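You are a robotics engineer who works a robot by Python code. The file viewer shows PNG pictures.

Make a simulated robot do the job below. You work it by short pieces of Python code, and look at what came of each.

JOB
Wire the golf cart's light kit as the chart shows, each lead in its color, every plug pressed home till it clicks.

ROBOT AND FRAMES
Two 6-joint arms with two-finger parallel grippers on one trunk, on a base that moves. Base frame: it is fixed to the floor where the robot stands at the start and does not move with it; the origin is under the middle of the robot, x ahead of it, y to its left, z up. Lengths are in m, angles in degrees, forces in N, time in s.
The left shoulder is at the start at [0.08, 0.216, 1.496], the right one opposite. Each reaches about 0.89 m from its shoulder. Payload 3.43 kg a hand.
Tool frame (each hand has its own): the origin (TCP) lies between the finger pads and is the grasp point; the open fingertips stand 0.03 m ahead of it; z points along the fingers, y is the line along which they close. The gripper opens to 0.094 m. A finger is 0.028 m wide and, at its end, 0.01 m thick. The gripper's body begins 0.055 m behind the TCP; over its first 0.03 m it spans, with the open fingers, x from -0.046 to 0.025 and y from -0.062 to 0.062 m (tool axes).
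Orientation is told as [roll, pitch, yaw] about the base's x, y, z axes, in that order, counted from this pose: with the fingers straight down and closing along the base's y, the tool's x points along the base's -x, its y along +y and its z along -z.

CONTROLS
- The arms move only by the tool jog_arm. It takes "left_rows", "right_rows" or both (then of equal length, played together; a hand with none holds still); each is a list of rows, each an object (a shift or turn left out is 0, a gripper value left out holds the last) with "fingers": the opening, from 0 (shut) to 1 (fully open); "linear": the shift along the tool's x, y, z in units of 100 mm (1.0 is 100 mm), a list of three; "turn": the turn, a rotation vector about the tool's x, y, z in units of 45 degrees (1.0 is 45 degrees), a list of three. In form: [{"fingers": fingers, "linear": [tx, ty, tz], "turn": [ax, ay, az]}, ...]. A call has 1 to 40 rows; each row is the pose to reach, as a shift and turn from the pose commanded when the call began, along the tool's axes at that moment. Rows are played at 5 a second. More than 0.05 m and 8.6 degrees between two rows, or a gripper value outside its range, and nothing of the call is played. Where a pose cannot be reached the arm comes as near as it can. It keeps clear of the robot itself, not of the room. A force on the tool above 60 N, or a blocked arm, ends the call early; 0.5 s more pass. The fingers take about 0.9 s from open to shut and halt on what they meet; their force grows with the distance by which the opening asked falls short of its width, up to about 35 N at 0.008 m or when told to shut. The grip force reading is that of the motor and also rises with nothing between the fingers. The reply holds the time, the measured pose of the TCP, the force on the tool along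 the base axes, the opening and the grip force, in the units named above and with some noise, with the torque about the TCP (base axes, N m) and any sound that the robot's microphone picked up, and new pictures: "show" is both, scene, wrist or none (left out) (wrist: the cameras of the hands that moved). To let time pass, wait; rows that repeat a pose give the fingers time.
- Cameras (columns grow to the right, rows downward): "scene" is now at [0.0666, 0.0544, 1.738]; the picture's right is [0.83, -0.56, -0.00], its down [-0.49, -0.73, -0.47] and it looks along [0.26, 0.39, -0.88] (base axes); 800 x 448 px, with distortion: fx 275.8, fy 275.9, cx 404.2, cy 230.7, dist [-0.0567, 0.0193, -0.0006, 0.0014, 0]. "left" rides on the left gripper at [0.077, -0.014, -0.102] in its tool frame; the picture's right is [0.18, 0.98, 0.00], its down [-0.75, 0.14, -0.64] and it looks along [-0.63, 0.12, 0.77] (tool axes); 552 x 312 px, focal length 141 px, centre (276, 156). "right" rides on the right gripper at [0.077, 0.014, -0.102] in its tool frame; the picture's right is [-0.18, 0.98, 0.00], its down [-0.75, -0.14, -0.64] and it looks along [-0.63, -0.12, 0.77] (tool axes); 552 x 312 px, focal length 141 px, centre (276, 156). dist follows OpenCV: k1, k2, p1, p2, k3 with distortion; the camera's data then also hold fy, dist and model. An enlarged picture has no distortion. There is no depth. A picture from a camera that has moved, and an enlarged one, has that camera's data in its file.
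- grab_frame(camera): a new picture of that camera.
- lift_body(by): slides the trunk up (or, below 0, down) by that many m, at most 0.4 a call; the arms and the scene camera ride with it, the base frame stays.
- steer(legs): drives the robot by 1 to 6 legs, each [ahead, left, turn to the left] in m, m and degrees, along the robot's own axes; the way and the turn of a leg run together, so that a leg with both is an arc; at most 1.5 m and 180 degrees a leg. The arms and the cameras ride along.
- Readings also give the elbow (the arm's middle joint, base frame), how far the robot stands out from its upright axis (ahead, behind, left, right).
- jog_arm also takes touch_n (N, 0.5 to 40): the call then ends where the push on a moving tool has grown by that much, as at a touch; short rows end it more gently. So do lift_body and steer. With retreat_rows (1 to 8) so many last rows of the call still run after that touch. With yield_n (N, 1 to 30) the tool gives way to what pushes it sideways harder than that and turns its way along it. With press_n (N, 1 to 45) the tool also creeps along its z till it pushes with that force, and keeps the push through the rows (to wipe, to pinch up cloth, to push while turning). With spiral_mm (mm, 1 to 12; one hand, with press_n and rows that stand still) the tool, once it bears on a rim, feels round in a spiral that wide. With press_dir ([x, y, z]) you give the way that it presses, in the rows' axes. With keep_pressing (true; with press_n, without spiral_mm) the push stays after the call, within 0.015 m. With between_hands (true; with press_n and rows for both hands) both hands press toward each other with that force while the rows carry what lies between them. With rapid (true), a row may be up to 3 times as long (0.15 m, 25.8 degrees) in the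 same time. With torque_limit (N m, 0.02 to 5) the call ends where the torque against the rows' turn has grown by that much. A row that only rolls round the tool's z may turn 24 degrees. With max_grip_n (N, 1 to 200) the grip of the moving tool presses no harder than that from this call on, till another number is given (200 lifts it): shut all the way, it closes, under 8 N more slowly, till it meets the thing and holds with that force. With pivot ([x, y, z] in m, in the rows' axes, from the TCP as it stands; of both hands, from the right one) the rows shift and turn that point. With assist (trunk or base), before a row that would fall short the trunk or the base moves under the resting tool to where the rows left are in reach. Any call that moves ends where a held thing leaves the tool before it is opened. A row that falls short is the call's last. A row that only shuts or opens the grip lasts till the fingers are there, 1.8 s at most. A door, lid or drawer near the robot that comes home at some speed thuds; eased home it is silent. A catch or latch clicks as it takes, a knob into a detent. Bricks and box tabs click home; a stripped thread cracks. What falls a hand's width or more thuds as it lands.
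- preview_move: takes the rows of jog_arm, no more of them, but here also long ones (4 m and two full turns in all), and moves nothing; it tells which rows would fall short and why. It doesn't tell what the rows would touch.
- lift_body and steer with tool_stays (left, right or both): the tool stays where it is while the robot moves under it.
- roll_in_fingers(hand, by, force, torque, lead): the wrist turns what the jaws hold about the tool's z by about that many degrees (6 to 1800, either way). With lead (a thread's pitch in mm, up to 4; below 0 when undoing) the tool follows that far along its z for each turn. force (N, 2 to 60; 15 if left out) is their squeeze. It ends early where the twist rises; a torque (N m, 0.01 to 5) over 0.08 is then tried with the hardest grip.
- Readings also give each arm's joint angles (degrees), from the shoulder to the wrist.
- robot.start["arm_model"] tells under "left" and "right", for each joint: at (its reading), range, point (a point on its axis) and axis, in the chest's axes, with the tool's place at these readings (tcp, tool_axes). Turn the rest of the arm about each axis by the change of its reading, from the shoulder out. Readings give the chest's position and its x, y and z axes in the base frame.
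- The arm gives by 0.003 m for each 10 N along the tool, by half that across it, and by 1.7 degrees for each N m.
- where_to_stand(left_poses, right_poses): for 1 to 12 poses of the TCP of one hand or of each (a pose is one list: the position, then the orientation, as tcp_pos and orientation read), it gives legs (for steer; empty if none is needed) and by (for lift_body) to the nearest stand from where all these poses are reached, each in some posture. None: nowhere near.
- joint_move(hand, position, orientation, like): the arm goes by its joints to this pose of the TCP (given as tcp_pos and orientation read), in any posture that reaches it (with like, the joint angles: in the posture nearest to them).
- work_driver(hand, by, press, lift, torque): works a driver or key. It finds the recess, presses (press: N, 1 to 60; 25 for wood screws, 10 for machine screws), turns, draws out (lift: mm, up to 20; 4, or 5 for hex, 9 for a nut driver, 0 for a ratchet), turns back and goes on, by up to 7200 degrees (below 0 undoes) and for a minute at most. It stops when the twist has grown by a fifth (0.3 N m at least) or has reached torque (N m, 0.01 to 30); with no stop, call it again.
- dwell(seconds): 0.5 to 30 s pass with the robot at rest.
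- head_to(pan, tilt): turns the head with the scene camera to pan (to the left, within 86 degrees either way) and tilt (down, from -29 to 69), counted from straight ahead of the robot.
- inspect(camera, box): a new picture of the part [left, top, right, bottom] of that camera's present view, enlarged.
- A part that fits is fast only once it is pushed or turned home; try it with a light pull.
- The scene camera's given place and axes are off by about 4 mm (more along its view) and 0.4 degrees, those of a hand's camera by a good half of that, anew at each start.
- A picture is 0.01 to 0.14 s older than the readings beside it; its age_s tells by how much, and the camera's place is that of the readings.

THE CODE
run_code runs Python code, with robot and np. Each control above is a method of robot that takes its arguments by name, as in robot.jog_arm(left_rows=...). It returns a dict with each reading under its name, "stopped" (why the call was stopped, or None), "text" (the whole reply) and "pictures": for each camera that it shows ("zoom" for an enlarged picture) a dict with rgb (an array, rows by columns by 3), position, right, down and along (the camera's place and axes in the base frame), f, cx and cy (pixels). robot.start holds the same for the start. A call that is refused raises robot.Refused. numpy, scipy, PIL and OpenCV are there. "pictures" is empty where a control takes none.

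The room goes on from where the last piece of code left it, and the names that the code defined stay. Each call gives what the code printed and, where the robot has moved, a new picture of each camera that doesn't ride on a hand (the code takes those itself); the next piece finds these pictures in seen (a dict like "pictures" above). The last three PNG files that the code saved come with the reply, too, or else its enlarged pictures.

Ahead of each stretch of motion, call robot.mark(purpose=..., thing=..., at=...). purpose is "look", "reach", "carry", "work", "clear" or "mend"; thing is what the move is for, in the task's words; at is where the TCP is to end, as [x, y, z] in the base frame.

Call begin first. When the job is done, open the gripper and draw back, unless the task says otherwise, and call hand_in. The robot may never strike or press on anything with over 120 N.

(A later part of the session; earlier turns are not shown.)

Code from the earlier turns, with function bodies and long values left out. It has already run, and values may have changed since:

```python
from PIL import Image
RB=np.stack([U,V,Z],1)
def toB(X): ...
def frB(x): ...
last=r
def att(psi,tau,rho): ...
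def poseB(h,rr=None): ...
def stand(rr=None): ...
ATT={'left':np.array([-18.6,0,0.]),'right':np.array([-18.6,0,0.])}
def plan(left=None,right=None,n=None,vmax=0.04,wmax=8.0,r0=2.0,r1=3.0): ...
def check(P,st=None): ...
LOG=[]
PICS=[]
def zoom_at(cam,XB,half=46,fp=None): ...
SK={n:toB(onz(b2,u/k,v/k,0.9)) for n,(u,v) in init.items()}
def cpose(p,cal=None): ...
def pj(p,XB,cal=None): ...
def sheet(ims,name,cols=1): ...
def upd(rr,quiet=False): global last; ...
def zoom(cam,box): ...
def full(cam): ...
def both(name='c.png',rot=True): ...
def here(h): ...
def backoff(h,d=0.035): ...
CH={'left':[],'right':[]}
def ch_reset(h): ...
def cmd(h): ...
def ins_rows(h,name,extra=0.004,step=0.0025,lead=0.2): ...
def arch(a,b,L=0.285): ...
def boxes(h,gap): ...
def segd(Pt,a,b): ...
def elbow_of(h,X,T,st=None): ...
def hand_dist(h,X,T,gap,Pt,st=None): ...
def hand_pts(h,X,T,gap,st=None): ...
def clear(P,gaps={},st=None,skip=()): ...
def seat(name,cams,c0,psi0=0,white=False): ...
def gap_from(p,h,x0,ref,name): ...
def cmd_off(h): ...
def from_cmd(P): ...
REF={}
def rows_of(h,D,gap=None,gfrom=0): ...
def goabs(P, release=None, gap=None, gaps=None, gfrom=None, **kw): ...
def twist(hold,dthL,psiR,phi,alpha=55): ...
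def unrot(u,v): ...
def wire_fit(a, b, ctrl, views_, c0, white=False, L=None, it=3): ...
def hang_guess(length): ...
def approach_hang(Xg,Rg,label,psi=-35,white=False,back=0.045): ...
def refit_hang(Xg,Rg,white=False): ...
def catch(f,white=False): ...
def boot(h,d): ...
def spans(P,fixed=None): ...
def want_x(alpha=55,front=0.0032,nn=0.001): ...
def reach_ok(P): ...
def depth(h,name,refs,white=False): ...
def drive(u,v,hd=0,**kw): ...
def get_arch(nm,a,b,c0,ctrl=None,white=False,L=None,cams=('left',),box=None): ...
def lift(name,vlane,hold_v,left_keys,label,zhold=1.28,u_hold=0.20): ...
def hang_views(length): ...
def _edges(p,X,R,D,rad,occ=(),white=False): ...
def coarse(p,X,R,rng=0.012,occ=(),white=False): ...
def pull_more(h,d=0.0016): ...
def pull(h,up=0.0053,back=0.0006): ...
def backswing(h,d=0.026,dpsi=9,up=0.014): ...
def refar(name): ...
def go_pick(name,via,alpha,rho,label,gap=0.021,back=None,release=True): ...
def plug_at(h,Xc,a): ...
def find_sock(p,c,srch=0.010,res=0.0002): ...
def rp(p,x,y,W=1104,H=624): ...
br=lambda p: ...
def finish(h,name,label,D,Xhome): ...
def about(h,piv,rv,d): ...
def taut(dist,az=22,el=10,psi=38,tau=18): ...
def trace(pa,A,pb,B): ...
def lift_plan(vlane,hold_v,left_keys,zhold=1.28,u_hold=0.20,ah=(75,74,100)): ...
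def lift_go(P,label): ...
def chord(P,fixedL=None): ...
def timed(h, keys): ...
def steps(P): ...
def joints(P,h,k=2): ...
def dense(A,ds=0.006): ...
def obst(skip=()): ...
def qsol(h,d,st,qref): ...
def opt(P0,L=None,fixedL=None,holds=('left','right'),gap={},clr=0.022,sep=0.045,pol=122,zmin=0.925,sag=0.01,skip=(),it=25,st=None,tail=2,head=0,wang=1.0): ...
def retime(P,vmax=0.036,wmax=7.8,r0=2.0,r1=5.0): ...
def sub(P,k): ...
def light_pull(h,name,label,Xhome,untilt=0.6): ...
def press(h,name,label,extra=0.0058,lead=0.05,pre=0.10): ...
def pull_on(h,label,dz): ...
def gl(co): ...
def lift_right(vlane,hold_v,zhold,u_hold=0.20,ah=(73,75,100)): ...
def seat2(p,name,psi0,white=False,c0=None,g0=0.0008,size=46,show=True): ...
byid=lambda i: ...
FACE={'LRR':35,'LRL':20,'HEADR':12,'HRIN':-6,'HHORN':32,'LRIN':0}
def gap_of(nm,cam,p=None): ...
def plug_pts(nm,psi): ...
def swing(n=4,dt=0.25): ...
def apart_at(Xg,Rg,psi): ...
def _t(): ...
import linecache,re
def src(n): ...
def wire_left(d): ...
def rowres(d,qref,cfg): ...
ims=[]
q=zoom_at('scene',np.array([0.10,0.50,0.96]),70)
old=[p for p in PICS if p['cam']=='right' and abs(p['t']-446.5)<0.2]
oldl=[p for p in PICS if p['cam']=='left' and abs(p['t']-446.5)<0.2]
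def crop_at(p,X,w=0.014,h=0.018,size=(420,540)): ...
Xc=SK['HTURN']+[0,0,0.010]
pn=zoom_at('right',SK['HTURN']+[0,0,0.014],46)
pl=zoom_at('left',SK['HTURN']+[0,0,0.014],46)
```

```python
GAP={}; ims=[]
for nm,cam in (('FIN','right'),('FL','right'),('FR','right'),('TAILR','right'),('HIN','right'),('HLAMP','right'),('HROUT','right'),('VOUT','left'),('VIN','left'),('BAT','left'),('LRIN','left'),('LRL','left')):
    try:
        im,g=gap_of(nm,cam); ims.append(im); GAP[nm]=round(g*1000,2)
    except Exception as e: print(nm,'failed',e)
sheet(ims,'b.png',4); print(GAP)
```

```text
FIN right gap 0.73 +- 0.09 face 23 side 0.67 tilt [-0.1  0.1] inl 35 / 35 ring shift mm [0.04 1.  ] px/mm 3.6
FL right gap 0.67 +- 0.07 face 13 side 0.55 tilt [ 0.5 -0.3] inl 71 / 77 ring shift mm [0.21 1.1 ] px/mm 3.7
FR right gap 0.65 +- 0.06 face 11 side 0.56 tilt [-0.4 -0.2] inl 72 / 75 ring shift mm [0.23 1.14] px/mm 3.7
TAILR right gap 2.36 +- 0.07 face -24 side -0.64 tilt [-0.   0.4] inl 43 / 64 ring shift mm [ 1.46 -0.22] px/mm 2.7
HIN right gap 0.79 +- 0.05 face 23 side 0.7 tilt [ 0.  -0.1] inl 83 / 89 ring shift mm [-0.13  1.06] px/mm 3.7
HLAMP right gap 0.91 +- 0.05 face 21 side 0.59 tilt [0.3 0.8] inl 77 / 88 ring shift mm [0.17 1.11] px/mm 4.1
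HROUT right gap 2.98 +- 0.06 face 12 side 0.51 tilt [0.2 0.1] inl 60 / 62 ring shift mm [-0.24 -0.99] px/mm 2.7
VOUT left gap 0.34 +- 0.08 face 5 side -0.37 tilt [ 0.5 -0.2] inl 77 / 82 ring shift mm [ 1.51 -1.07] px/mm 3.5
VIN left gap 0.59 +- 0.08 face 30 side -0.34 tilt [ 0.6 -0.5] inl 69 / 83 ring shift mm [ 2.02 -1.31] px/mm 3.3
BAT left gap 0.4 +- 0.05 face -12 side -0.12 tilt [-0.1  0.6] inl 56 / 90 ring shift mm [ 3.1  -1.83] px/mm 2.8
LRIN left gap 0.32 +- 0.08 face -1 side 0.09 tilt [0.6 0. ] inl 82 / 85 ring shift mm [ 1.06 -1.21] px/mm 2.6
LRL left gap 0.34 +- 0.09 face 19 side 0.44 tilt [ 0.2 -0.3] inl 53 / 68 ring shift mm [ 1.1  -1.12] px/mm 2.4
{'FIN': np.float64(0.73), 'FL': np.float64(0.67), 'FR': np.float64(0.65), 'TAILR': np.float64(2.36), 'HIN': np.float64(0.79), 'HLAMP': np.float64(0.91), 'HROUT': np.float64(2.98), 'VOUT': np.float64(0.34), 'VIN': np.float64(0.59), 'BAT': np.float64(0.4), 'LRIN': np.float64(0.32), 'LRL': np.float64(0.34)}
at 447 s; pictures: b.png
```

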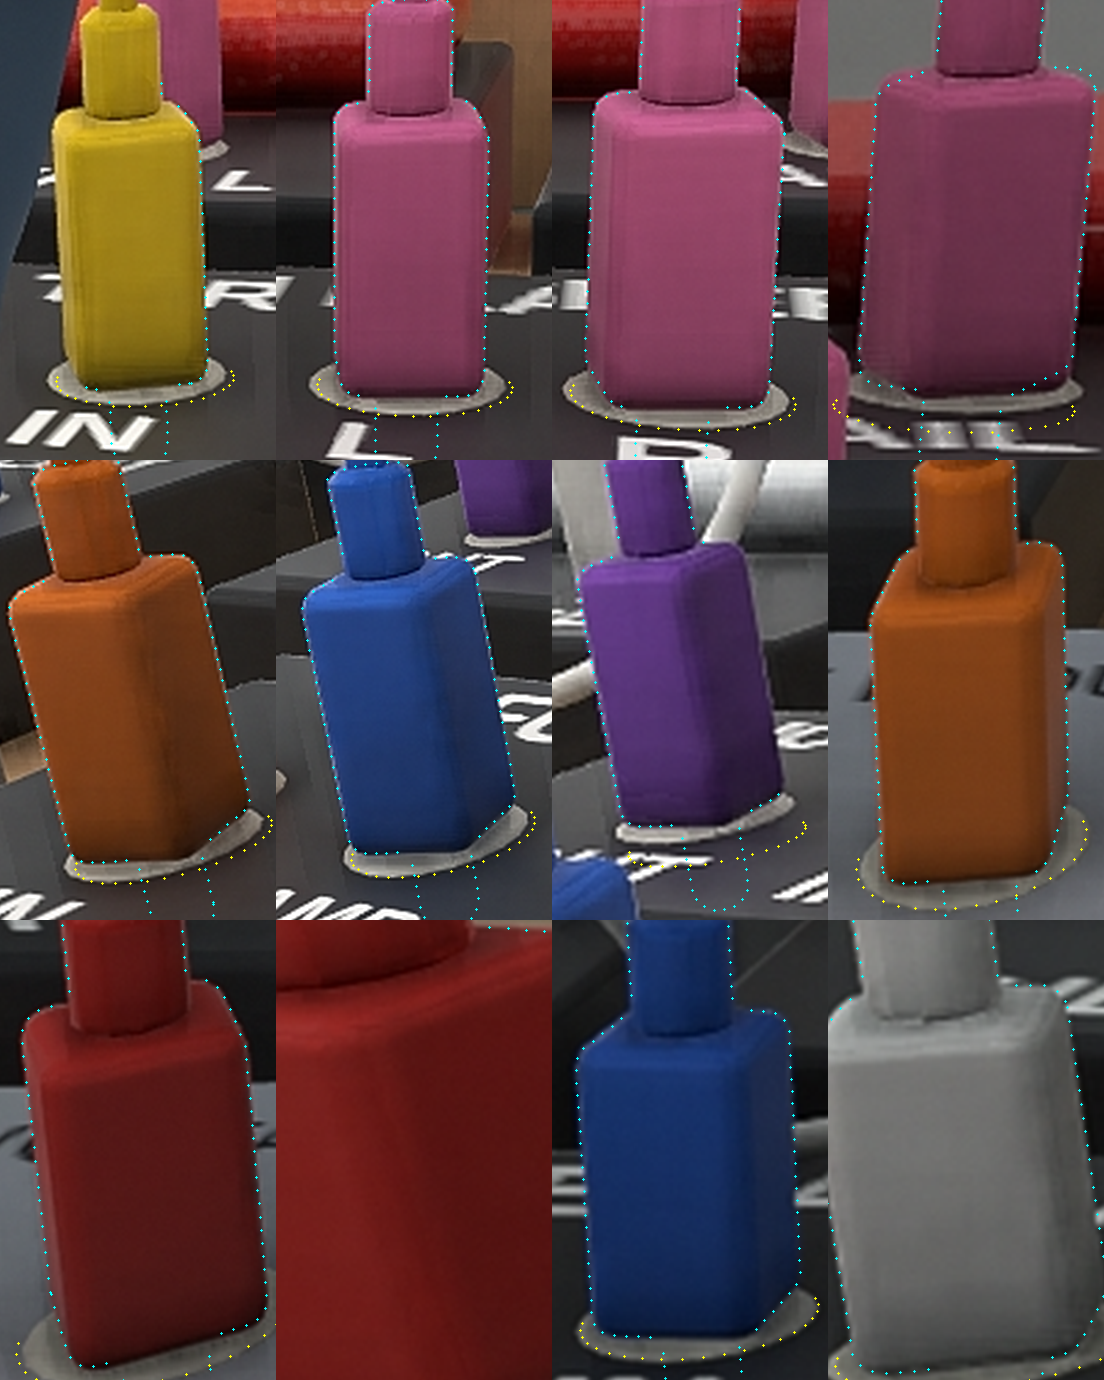

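```python
P=plan(right=[backoff('right',0.036),((-0.04,0.455,0.975),(31,35,0))],vmax=0.026); check(P); clear(P,{'right':0.024}); assert reach_ok(P)
robot.mark(purpose='clear',thing='yellow plug in FUSE HUB TURN',at=frB(P['right'][-1,:3]).tolist())
D=np.r_[np.repeat(here('right')[None],2,0),P['right']]; REF['right']=cmd('right')
rows=rows_of('right',D,0.024,1); REF.clear(); n=len(rows)
dist=np.linalg.norm(D[:,:3]-D[0,:3],axis=1); print(np.round(dist,3))
for i in range(n):
    if dist[i]>0.05: rows[i]['fingers']=0.75
lrows=[({'fingers':0.75} if dist[i]>0.05 else {'linear':[0,0,0]}) for i in range(n)]
print([r_.get('fingers') for r_ in rows])
Xl,Tl=poseB('left'); print('left opened, nearest',hand_dist('left',Xl,Tl,0.071,obst()))
rr=robot.jog_arm(left_rows=lrows,right_rows=rows); ATT['right']=D[-1,3:].copy(); upd(rr)
for h in CH: ch_reset(h)
q=zoom_at('scene',np.array([0.13,0.64,0.92]),105); Image.fromarray(q['rgb']).resize((1200,672),Image.LANCZOS).save('b.png'); both()
```

```text
right 7 rows; margin 12.3 max step 4.3 end [-49. -21.   0. 135. -11. -80.  17.]
   right to green 19 mm tips row 0 | end 95 tips
   right to plugs 13 mm tips row 0 | end 98 tips
   hands apart 80 mm fingers row 0
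every row is in reach
[0.    0.    0.007 0.024 0.045 0.064 0.081 0.09  0.094]
[None, 0.2553191489361702, 0.2553191489361702, 0.2553191489361702, 0.2553191489361702, 0.75, 0.75, 0.75, 0.75]
left opened, nearest (np.float64(0.05733920301685846), 'fingers')
t 449.7 stopped None stand [-0.3583  0.4498  0.0762  1.4001]
  left [-0.0389  0.6519  0.9761] [-22.2  34.8  -0.2] F [-0.2 -1.7  0. ] gap 0.0707 0.1 q [13.0, -35.1, 0.0, 142.9, 19.7, -78.7, -33.9]
  right [-0.0407  0.4536  0.976 ] [30.6 35.2 -0.3] F [-0.2 -1.1  0.7] gap 0.0706 0.0 q [-49.5, -21.1, 0.0, 134.8, -10.9, -80.2, 17.2]
  > left joints allow a turn about the tool's z of: [130.0, -200.0]
  > right joints allow a turn about the tool's z of: [150.0, -190.0]
at 450 s; pictures: scene, b.png, c.png
```

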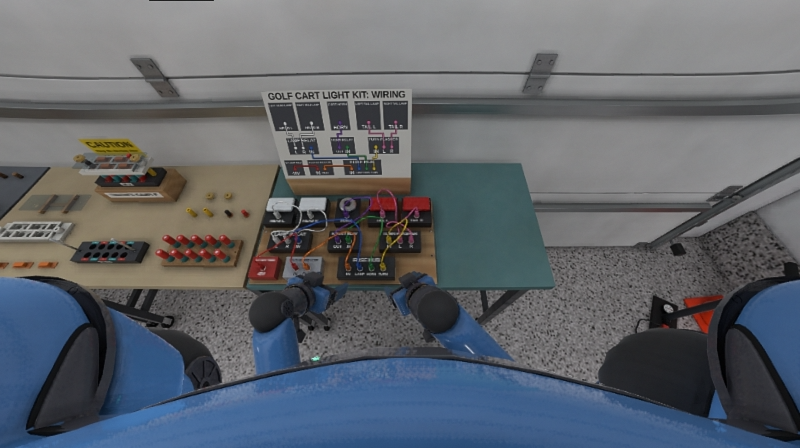

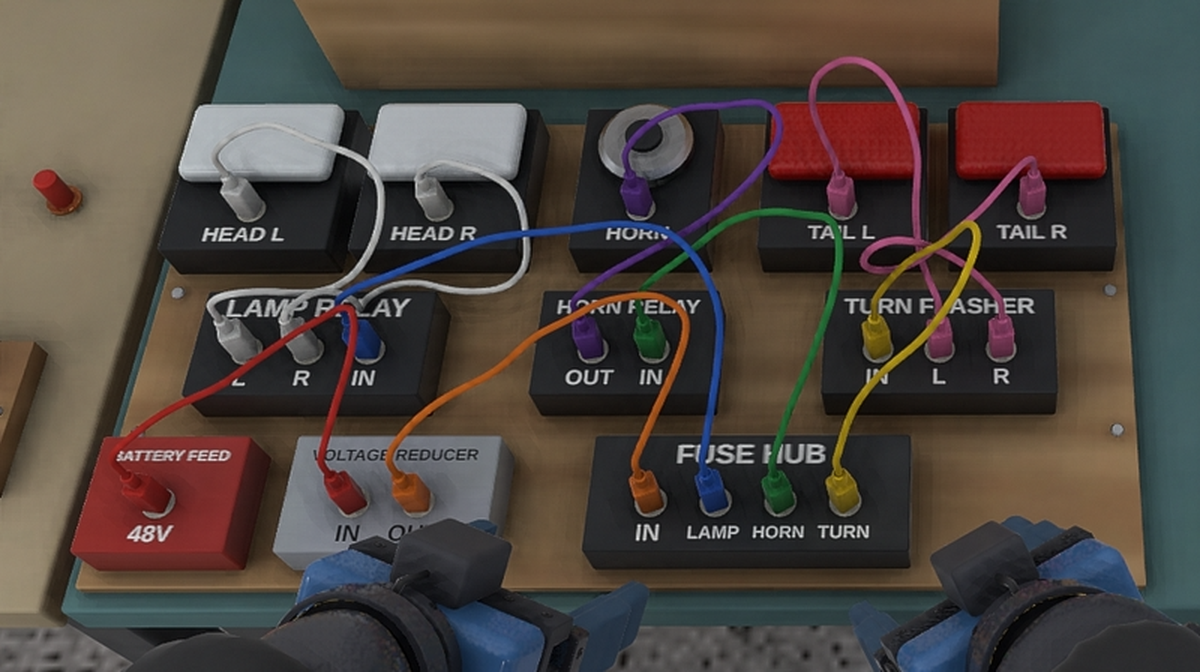

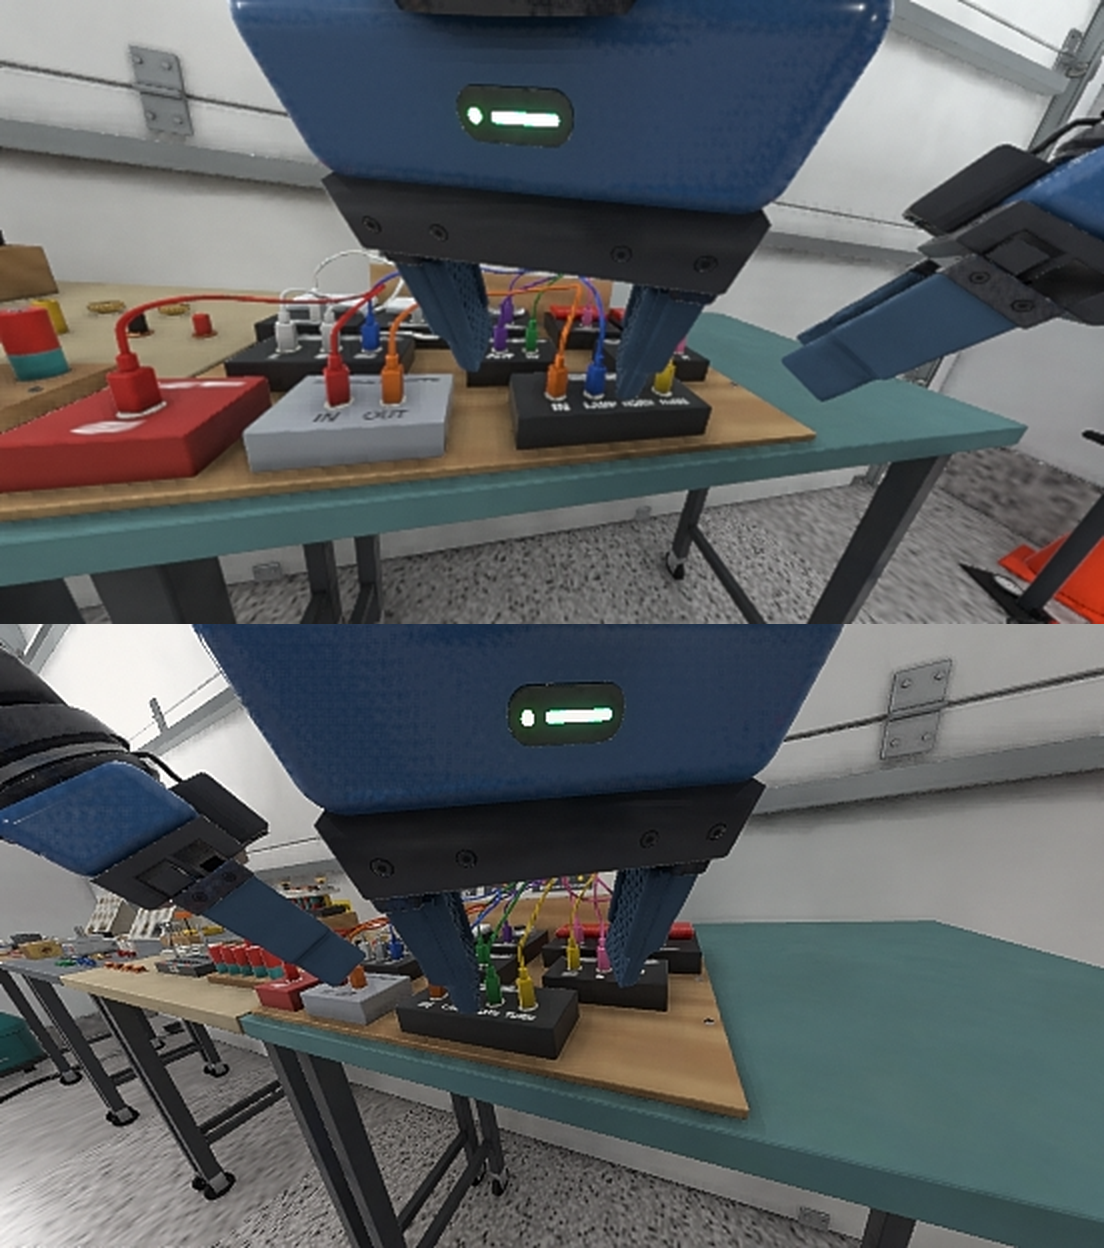

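```python
FACE.setdefault('HROUT',12); FACE['TAILR']=18; ims=[]
for nm,cam in (('HTURN','right'),('HHORN','right'),('FIN','right'),('HORN','right'),('HROUT','left'),('HRIN','left'),('HORN','left'),('TAILL','left'),('TAILL','right'),('LRR','left'),('HEADR','left'),('HEADL','left')):
    try:
        im,g=gap_of(nm,cam); ims.append(im)
    except Exception as e: print(nm,'failed',e)
sheet(ims,'b.png',4)
q=zoom('scene',[245,84,435,190]); Image.fromarray(q['rgb']).resize((1200,672),Image.LANCZOS).save('a.png')
q=zoom_at('scene',np.array([0.17,0.80,0.93]),48); Image.fromarray(q['rgb']).resize((1200,672),Image.LANCZOS).save('c.png')
```

```text
HTURN right gap 0.94 +- 0.09 face 38 side 0.09 tilt [-0.3 -0.2] inl 80 / 82 ring shift mm [-0.23  0.29] px/mm 3.3
HHORN right gap 0.54 +- 0.1 face 32 side 0.05 tilt [0.6 0.1] inl 78 / 80 ring shift mm [-0.18  0.28] px/mm 3.1
FIN right gap 0.57 +- 0.1 face 25 side -0.03 tilt [-0.2 -0.2] inl 79 / 83 ring shift mm [-0.44  0.31] px/mm 2.6
HORN right gap 0.54 +- 0.1 face -22 side 0.01 tilt [0.2 0.1] inl 82 / 87 ring shift mm [-0.44  0.31] px/mm 1.8
HROUT left gap 0.69 +- 0.09 face 11 side -0.0 tilt [ 0.  -0.2] inl 73 / 79 ring shift mm [-0.05 -0.96] px/mm 2.7
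HRIN left gap 0.77 +- 0.1 face -7 side -0.06 tilt [ 0.1 -0. ] inl 78 / 79 ring shift mm [-0.09 -0.93] px/mm 2.6
HORN left gap 0.63 +- 0.12 face -7 side -0.22 tilt [0.2 0.1] inl 54 / 63 ring shift mm [ 0.14 -1.05] px/mm 2.1
TAILL left gap 0.68 +- 0.13 face -20 side -0.14 tilt [-0.3  0.1] inl 47 / 55 ring shift mm [-0.14 -1.  ] px/mm 2.0
TAILL right gap 0.58 +- 0.13 face 5 side -0.9 tilt [-1.2 -0.3] inl 45 / 52 ring shift mm [-0.4   0.42] px/mm 2.0
LRR left gap 0.71 +- 0.11 face 16 side -0.19 tilt [1.1 0.2] inl 37 / 58 ring shift mm [ 0.21 -1.11] px/mm 2.5
HEADR left gap 0.8 +- 3.0 face 9 side 0.04 tilt [-0. -0.] inl 3 / 3 ring shift mm [-0.06 -1.1 ] px/mm 2.1
HEADL left gap 0.61 +- 0.09 face -17 side 0.04 tilt [0.2 0.1] inl 44 / 59 ring shift mm [-0.09 -1.32] px/mm 1.9
at 450 s; pictures: b.png, a.png, c.png
```

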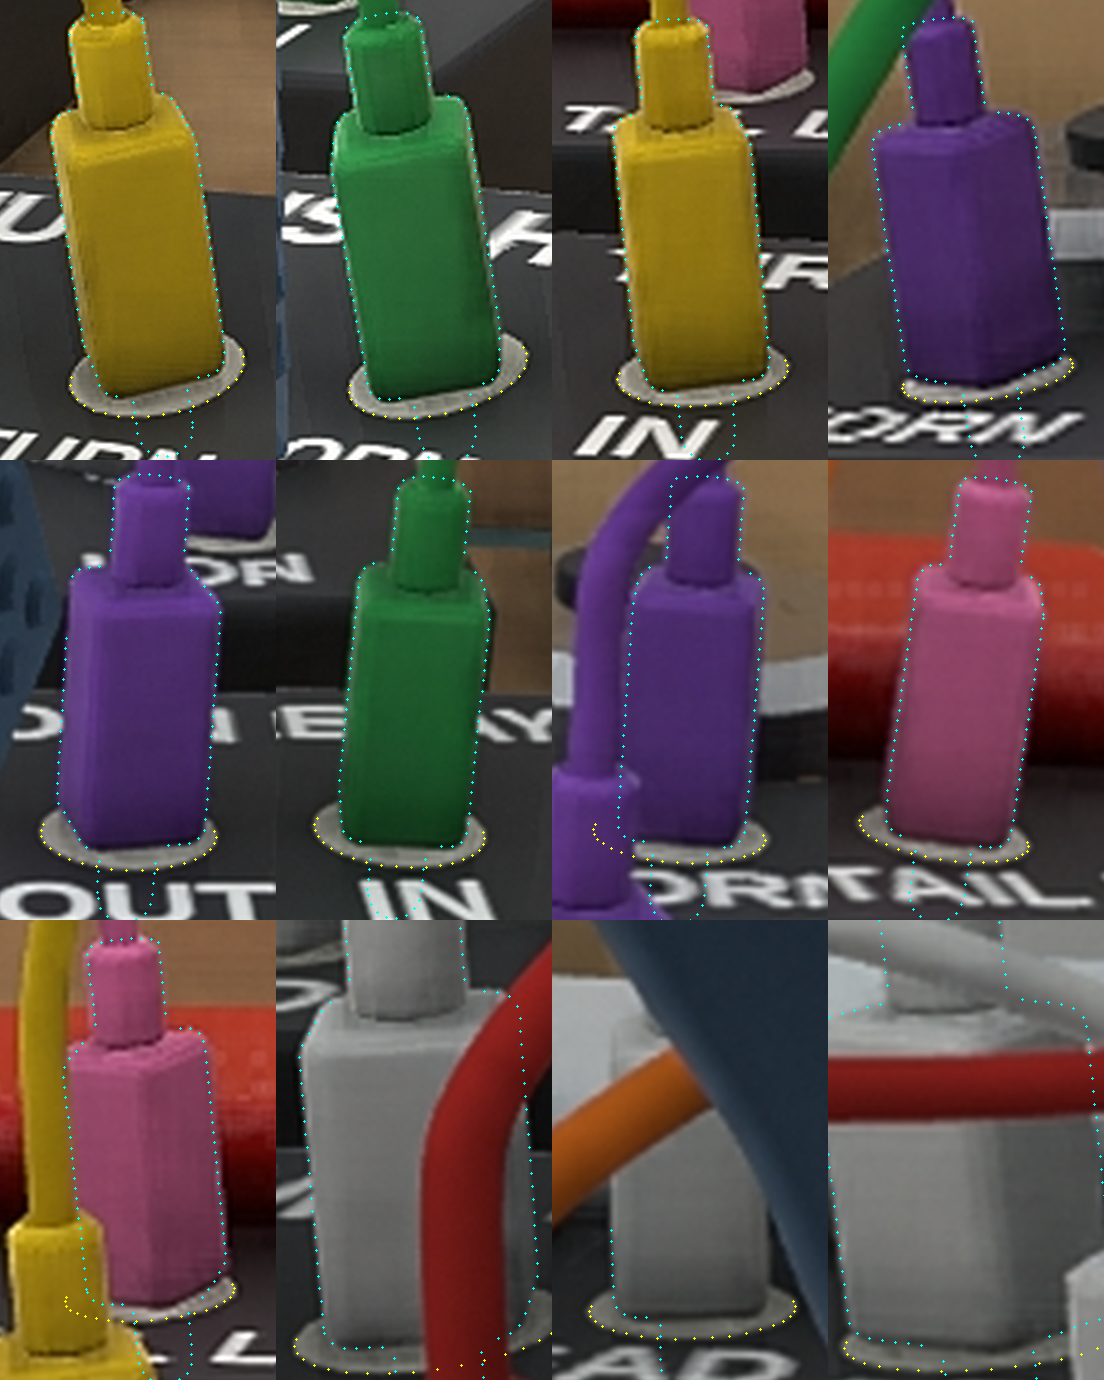

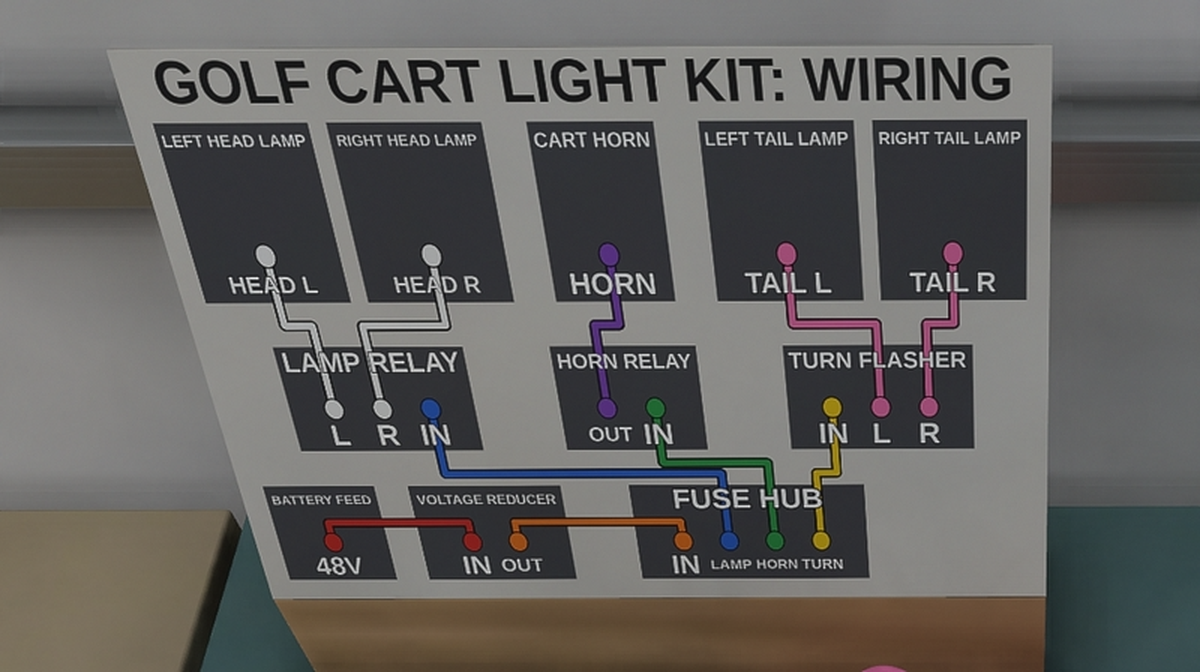

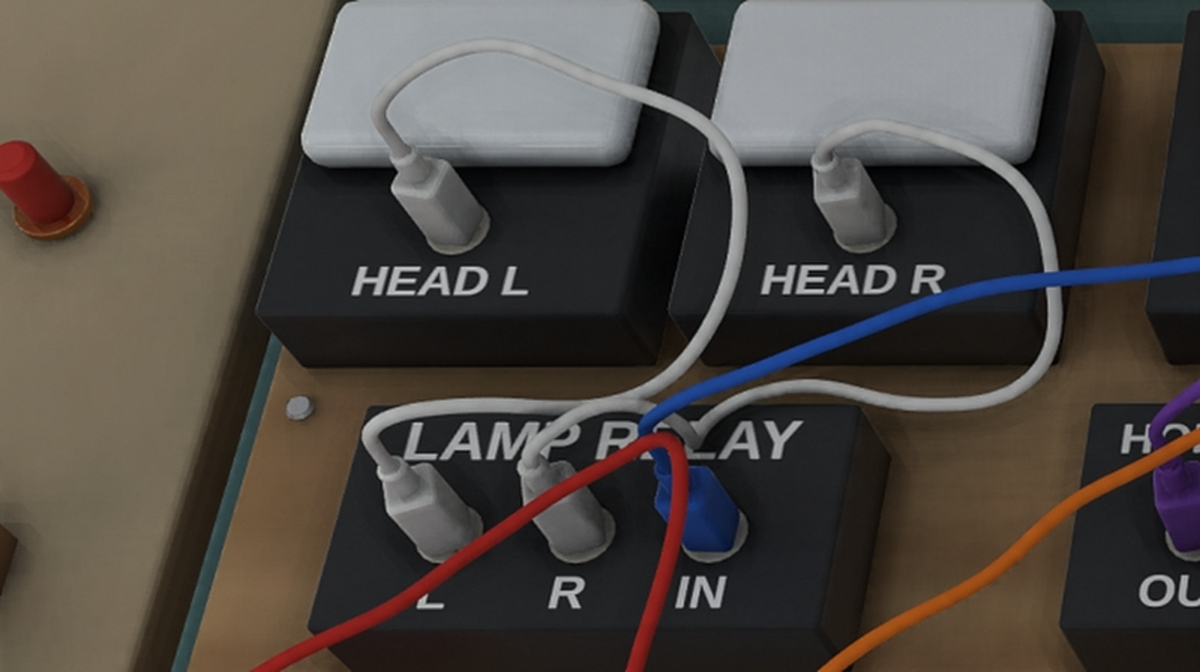

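```python
ims=[]
for i in range(3):
    for nm,cam in (('HTURN','right'),('HHORN','right'),('HTURN','left'),('HLAMP','left'),('HIN','left')):
        im,g=gap_of(nm,cam)
        if i==0: ims.append(im)
sheet(ims,'b.png',5)
pr=zoom_at('right',(SK['HTURN']+SK['HHORN'])/2+[0,0,0.014],46); pl=zoom_at('left',SK['HTURN']+[0,0,0.014],46)
Xc=SK['HTURN']+[0,0,0.010]
sheet([crop_at(oldl[1],Xc),crop_at(pl,Xc),crop_at(pr,Xc),crop_at(pr,SK['HHORN']+[0,0,0.010])],'a.png',2)
```

```text
HTURN right gap 0.94 +- 0.09 face 38 side 0.09 tilt [-0.3 -0.2] inl 80 / 82 ring shift mm [-0.23  0.29] px/mm 3.3
HHORN right gap 0.55 +- 0.09 face 32 side 0.05 tilt [0.6 0.1] inl 78 / 81 ring shift mm [-0.18  0.28] px/mm 3.1
HTURN left gap 0.78 +- 0.11 face 38 side 0.2 tilt [-0.3  0.4] inl 24 / 24 ring shift mm [-0.25 -0.78] px/mm 2.9
HLAMP left gap 0.85 +- 0.08 face 22 side 0.04 tilt [-0.6  0.9] inl 71 / 82 ring shift mm [-0.21 -0.75] px/mm 3.3
HIN left gap 0.63 +- 0.08 face 19 side -0.02 tilt [ 0.3 -0.4] inl 78 / 81 ring shift mm [-0.3  -0.78] px/mm 3.4
HTURN right gap 0.93 +- 0.09 face 38 side 0.09 tilt [-0.3 -0.2] inl 80 / 82 ring shift mm [-0.23  0.29] px/mm 3.3
HHORN right gap 0.53 +- 0.1 face 32 side 0.04 tilt [0.6 0.1] inl 79 / 80 ring shift mm [-0.17  0.27] px/mm 3.1
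HTURN left gap 0.77 +- 0.11 face 38 side 0.2 tilt [-0.3  0.4] inl 24 / 24 ring shift mm [-0.25 -0.78] px/mm 2.9
HLAMP left gap 0.85 +- 0.08 face 23 side 0.04 tilt [-0.6  0.9] inl 68 / 81 ring shift mm [-0.21 -0.75] px/mm 3.3
HIN left gap 0.63 +- 0.08 face 20 side -0.03 tilt [ 0.3 -0.4] inl 80 / 82 ring shift mm [-0.29 -0.77] px/mm 3.4
HTURN right gap 0.93 +- 0.09 face 38 side 0.09 tilt [-0.3 -0.2] inl 79 / 82 ring shift mm [-0.23  0.29] px/mm 3.3
HHORN right gap 0.53 +- 0.1 face 32 side 0.05 tilt [0.6 0.1] inl 79 / 80 ring shift mm [-0.18  0.28] px/mm 3.1
HTURN left gap 0.77 +- 0.11 face 38 side 0.19 tilt [-0.3  0.4] inl 24 / 24 ring shift mm [-0.25 -0.78] px/mm 2.9
HLAMP left gap 0.84 +- 0.08 face 23 side 0.03 tilt [-0.6  1. ] inl 69 / 81 ring shift mm [-0.21 -0.75] px/mm 3.3
HIN left gap 0.63 +- 0.08 face 20 side -0.03 tilt [ 0.3 -0.3] inl 78 / 81 ring shift mm [-0.29 -0.77] px/mm 3.4
at 450 s; pictures: b.png, a.png
```

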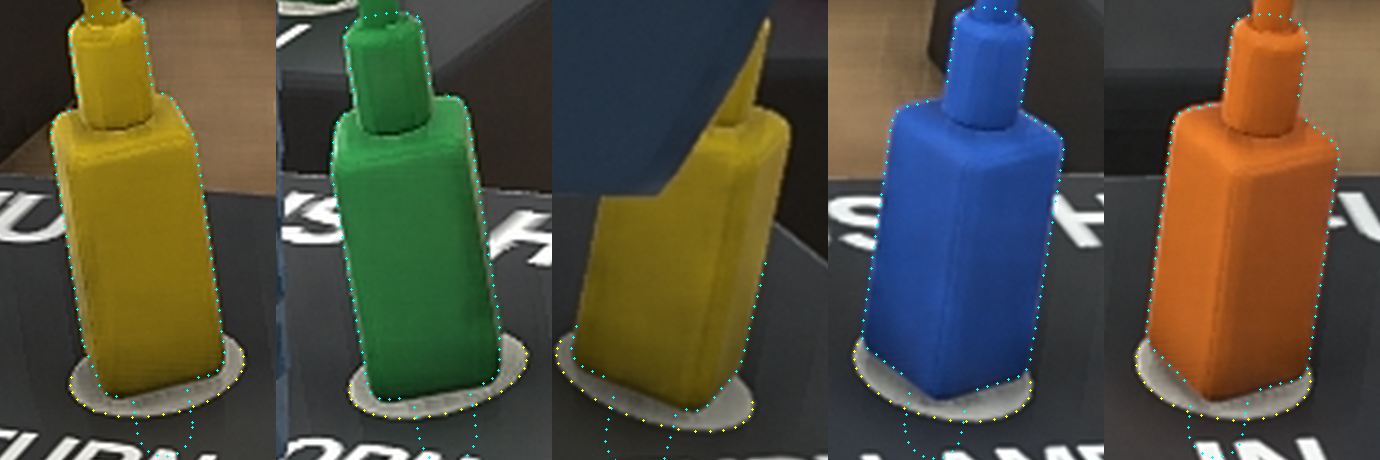

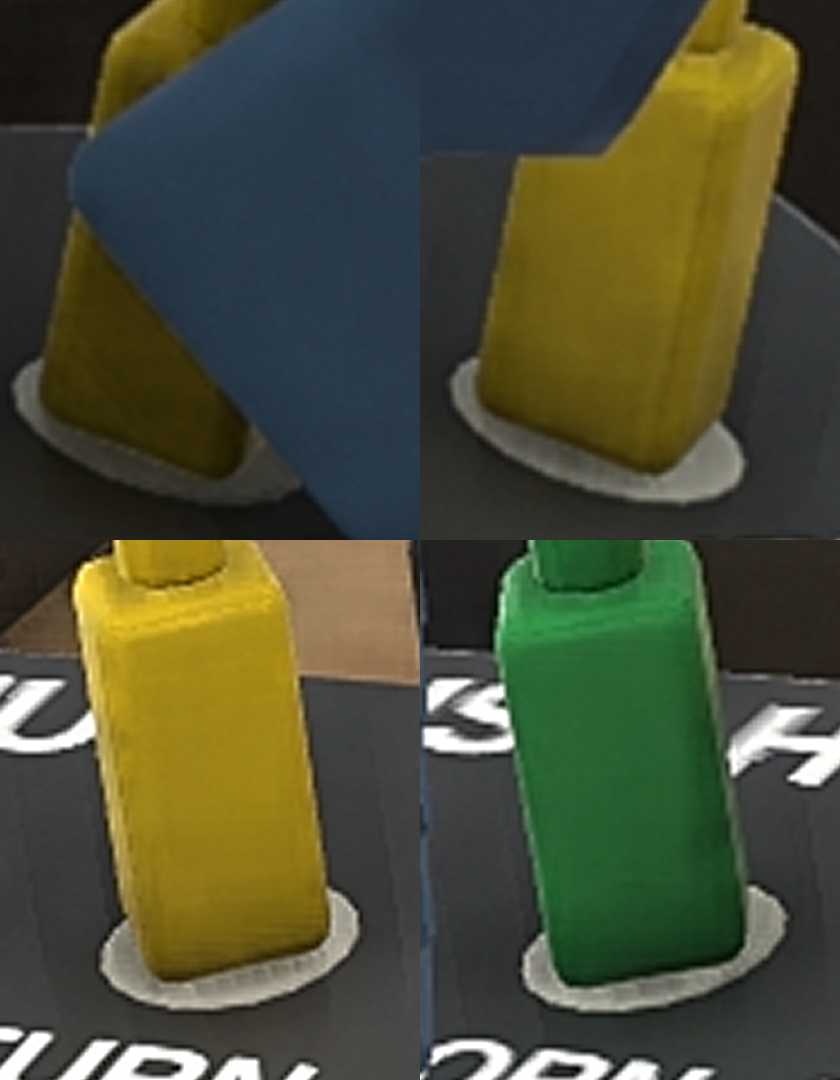

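```python
for l in LOG:
    t=l.get('text','')
    m=[s for s in t.split('\n') if 'heard' in s]
    fl,fr=np.array(l['left_force'])@RB,np.array(l['right_force'])@RB
    if m or max(abs(fl[2]),abs(fr[2]))>5:
        h='left' if abs(fl[2])>abs(fr[2]) else 'right'; X=toB(np.array(l[h+'_tcp_pos'])); near=min(SK,key=lambda k:np.linalg.norm((SK[k]-X-[0.018,0,0])[:2]))
        print(round(l['time_s'],1),h,near,'z',round(X[2],4),'Fz',round((fl if h=='left' else fr)[2],1),'gap',round(l[h+'_finger_gap'],4),re.findall(r'heard[^\n.;]*',t))
```

```text
37.0 left TAILL z 0.9235 Fz 8.9 gap 0.0112 ['heard: snap']
43.4 right FL z 0.9249 Fz 7.6 gap 0.0114 ['heard: snap']
69.5 left TAILR z 0.9238 Fz 9.6 gap 0.0112 ['heard: snap']
76.9 right FR z 0.9227 Fz 10.7 gap 0.0114 ['heard: snap']
83.0 right FL z 0.9248 Fz 14.5 gap 0.0114 []
110.1 left HORN z 0.9239 Fz 10.6 gap 0.0112 ['heard: snap']
119.5 right HROUT z 0.9258 Fz 11.2 gap 0.0112 ['heard: snap']
149.9 left HEADL z 0.9243 Fz 11.9 gap 0.0112 ['heard: snap']
159.2 right LRL z 0.926 Fz 11.2 gap 0.0111 ['heard: snap']
194.4 left HEADR z 0.9234 Fz 15.5 gap 0.0114 ['heard: snap']
195.5 left HEADR z 0.924 Fz -6.6 gap 0.0114 []
207.6 right LRR z 0.9281 Fz 15.1 gap 0.0114 []
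208.5 right LRR z 0.9286 Fz 16.7 gap 0.0114 []
210.0 right LRR z 0.9269 Fz 19.1 gap 0.0114 ['heard: snap']
214.1 right HIN z 0.9748 Fz -0.3 gap 0.0114 ['heard: pop']
221.2 right LRR z 0.9267 Fz 12.5 gap 0.0114 ['heard: snap']
222.0 right LRR z 0.9271 Fz -8.1 gap 0.0114 []
253.0 left HRIN z 0.9248 Fz 14.6 gap 0.0111 ['heard: snap']
253.9 left HRIN z 0.9264 Fz -7.2 gap 0.0111 []
255.1 left HRIN z 0.9244 Fz 13.5 gap 0.0111 []
261.7 right HHORN z 0.9238 Fz 11.4 gap 0.011 ['heard: snap']
294.2 left LRIN z 0.9231 Fz 12.2 gap 0.0113 ['heard: snap']
299.9 left LRR z 0.9285 Fz 10.8 gap 0.0112 []
309.3 right HLAMP z 0.9233 Fz 15.3 gap 0.0112 ['heard: snap']
345.3 left BAT z 0.9245 Fz 13.3 gap 0.011 ['heard: snap']
352.0 right VIN z 0.9243 Fz 11.6 gap 0.0111 ['heard: snap']
385.7 left VOUT z 0.9244 Fz 14.3 gap 0.0113 ['heard: snap']
395.8 right HIN z 0.9263 Fz 15.8 gap 0.011 ['heard: snap']
435.7 left FIN z 0.9239 Fz 13.2 gap 0.0113 ['heard: snap']
445.6 right HTURN z 0.9259 Fz 14.6 gap 0.0111 ['heard: snap']
at 450 s; pictures: none, as the robot has not moved
```

```python
print(toB(np.zeros(3)), min(stand(l)[0] for l in LOG if 'chest position' in l), [np.round(stand(l)[:3],2).tolist() for l in LOG[:4] if 'chest position' in l])
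print({k:v for k,v in last.items() if 'stand' in k or 'out' in k})
print(last['text'][:1500])
both()
```

```text
[-0.3826 -0.0178  0.    ] -0.38189024005762223 [[-0.38, -0.02, -18.52], [-0.32, 0.38, 0.57], [-0.32, 0.38, 0.56], [-0.32, 0.38, 0.56]]
{"left joints allow a turn about the tool's z of": [130.0, -200.0], "right joints allow a turn about the tool's z of": [150.0, -190.0], 'stands out': [0.366, 0.39, 0.31, 0.368]}
time_s: 449.7
left_tcp_pos: [0.1127, 0.7444, 0.9754]
left_orientation: [-0.1, -34.8, -3.4]
left_force: [0.4, -1.7, 0.0]
left_ft_torque: [-0.01, -0.01, 0.02]
left_finger_gap: 0.0707
left_finger_force: 0.1
left_joint angles: [13.0, -35.1, 0.0, 142.9, 19.7, -78.7, -33.9]
left_elbow: [-0.2688, 0.5872, 1.0822]
right_tcp_pos: [0.174, 0.5554, 0.9763]
right_orientation: [-0.3, -35.2, 49.5]
right_force: [0.2, -1.1, 0.7]
right_ft_torque: [0.0, -0.01, 0.02]
right_finger_gap: 0.0706
right_finger_force: 0.0
right_joint angles: [-49.5, -21.1, 0.0, 134.8, -10.9, -80.2, 17.2]
right_elbow: [-0.018, 0.1835, 1.0466]
left joints allow a turn about the tool's z of: [130.0, -200.0]
right joints allow a turn about the tool's z of: [150.0, -190.0]
trunk travel left (down, up): [-0.732, 0.108]
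robot x, y, heading: [-0.1242, 0.4532, 18.7]
stands out: [0.366, 0.39, 0.31, 0.368]
chest position: [-0.1255, 0.4512, 1.4001]
chest axes: [[0.9478, 0.3189, -0.0001], [-0.3189, 0.9478, 0.0], [0.0001, 0.0001, 1.0]]
head pan, tilt: [0.1, 60.0]
at 450 s; pictures: c.png
```

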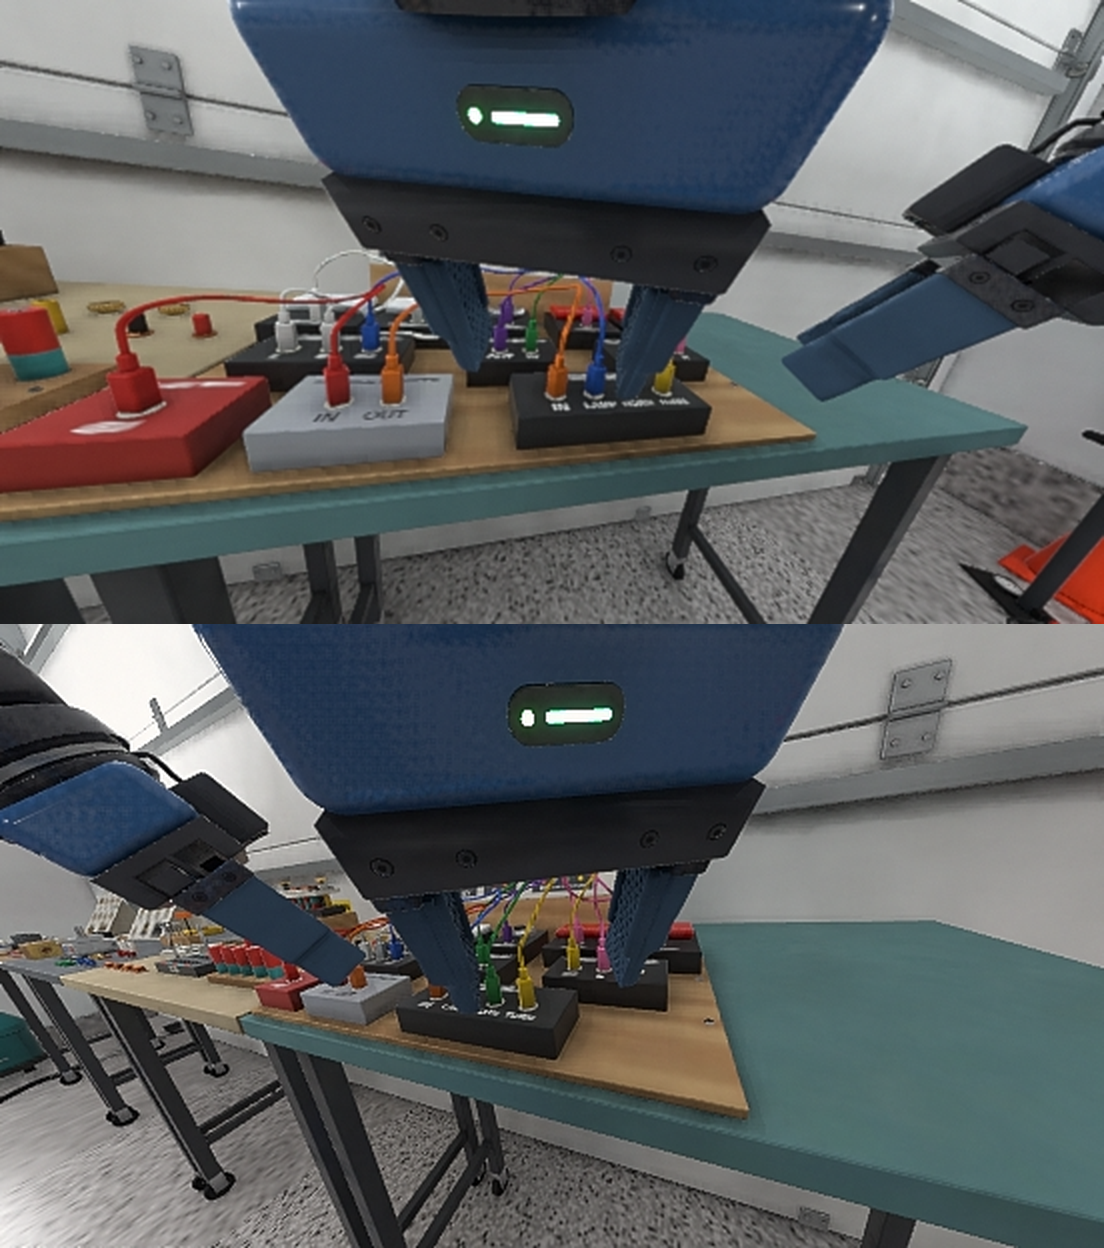

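```python
O=obst()
for L_,R_ in ((((-0.095,0.64,0.955),(-3,33,0)),((-0.075,0.385,0.985),(22,35,0))),(((-0.085,0.63,0.96),(-6,33,0)),((-0.065,0.38,0.99),(20,35,0)))):
    P=plan(left=[L_],right=[R_],vmax=0.025); check(P); ok=reach_ok(P)
    print({h:round(hand_dist(h,P[h][-1,:3],att(*P[h][-1,3:]),0.071,O)[0],3) for h in P}); clear(P)
    if ok: break
```

```text
left 5 rows; margin 2.8 max step 15.7 end [-15. -48.   0. 144.  -7. -64.  14.]
right 5 rows; margin 3.3 max step 3.9 end [-48. -33.   0. 144. -15. -79.  25.]
every row is in reach
{'left': np.float64(0.108), 'right': np.float64(0.158)}
   hands apart 92 mm fingers row 0
at 450 s; pictures: scene
```

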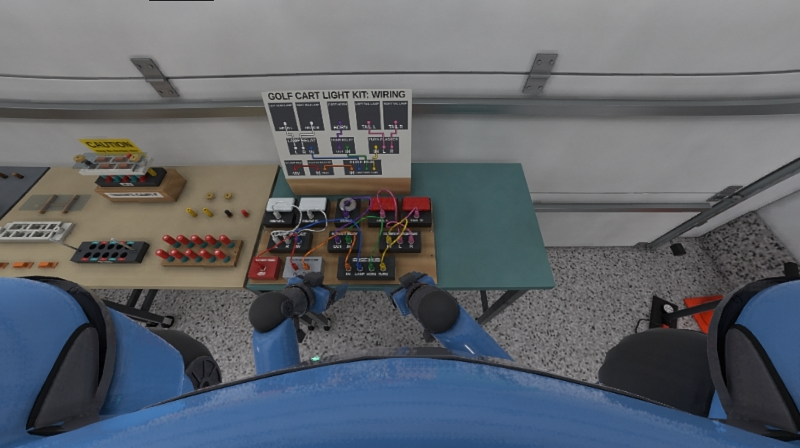

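```python
P=plan(left=[L_],right=[R_],vmax=0.02,wmax=6); assert reach_ok(P)
robot.mark(purpose='clear',thing='the wired light kit',at=frB(P['left'][-1,:3]).tolist()); goabs(P)
for nm,cam in (('HEADR','left'),('HTURN','left'),('HLAMP','left'),('HHORN','left'),('TAILR','right'),('HTURN','right')):
    try: gap_of(nm,cam)
    except Exception as e: print(nm,e)
q=zoom_at('scene',np.array([0.13,0.64,0.92]),105); Image.fromarray(q['rgb']).resize((1200,672),Image.LANCZOS).save('b.png'); both()
```

```text
every row is in reach
t 451.6 stopped None stand [-0.3583  0.4498  0.0762  1.4001]
  left [-0.0959  0.6399  0.9541] [-3.3 33.5 -0.3] F [ 0.1 -0.3  0.8] gap 0.0707 0.1 q [-15.6, -48.5, 0.0, 143.7, -7.6, -62.5, 14.1]
  right [-0.076   0.387   0.9845] [22.9 35.   0.8] F [-0.1 -0.4  0.1] gap 0.0706 0.1 q [-49.1, -33.5, 0.0, 143.6, -15.0, -78.5, 25.8]
  > left joints allow a turn about the tool's z of: [180.0, -160.0]
  > right joints allow a turn about the tool's z of: [140.0, -190.0]
   left measured - commanded mm [-0.5 -0.  -0.3] deg [-0.09 -0.25 -0.04] 2
   right measured - commanded mm [-0.6  1.1 -0.2] deg [0.21 0.06 0.15] 2
HEADR left gap 0.56 +- 0.13 face 11 side 0.06 tilt [-0.1 -0.1] inl 65 / 67 ring shift mm [-0.31  0.65] px/mm 1.8
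HTURN left gap 0.73 +- 0.13 face 39 side 0.18 tilt [-0.4  0.2] inl 20 / 20 ring shift mm [0.28 0.63] px/mm 2.8
HLAMP left gap 0.81 +- 0.09 face 15 side 0.18 tilt [-0.8  0.3] inl 49 / 53 ring shift mm [0.16 0.58] px/mm 3.0
HHORN left gap 0.8 +- 3.0 face 32 side 0.0 tilt [0. 0.] inl 0 / 0 ring shift mm [-0.57 -0.46] px/mm 2.9
TAILR right gap 0.66 +- 0.13 face 16 side -0.03 tilt [0.1 0. ] inl 48 / 50 ring shift mm [0.04 1.1 ] px/mm 1.9
HTURN right gap 0.8 +- 3.0 face 38 side 0.0 tilt [0. 0.] inl 0 / 0 ring shift mm [0.41 0.08] px/mm 2.7
at 452 s; pictures: scene, b.png, c.png
```

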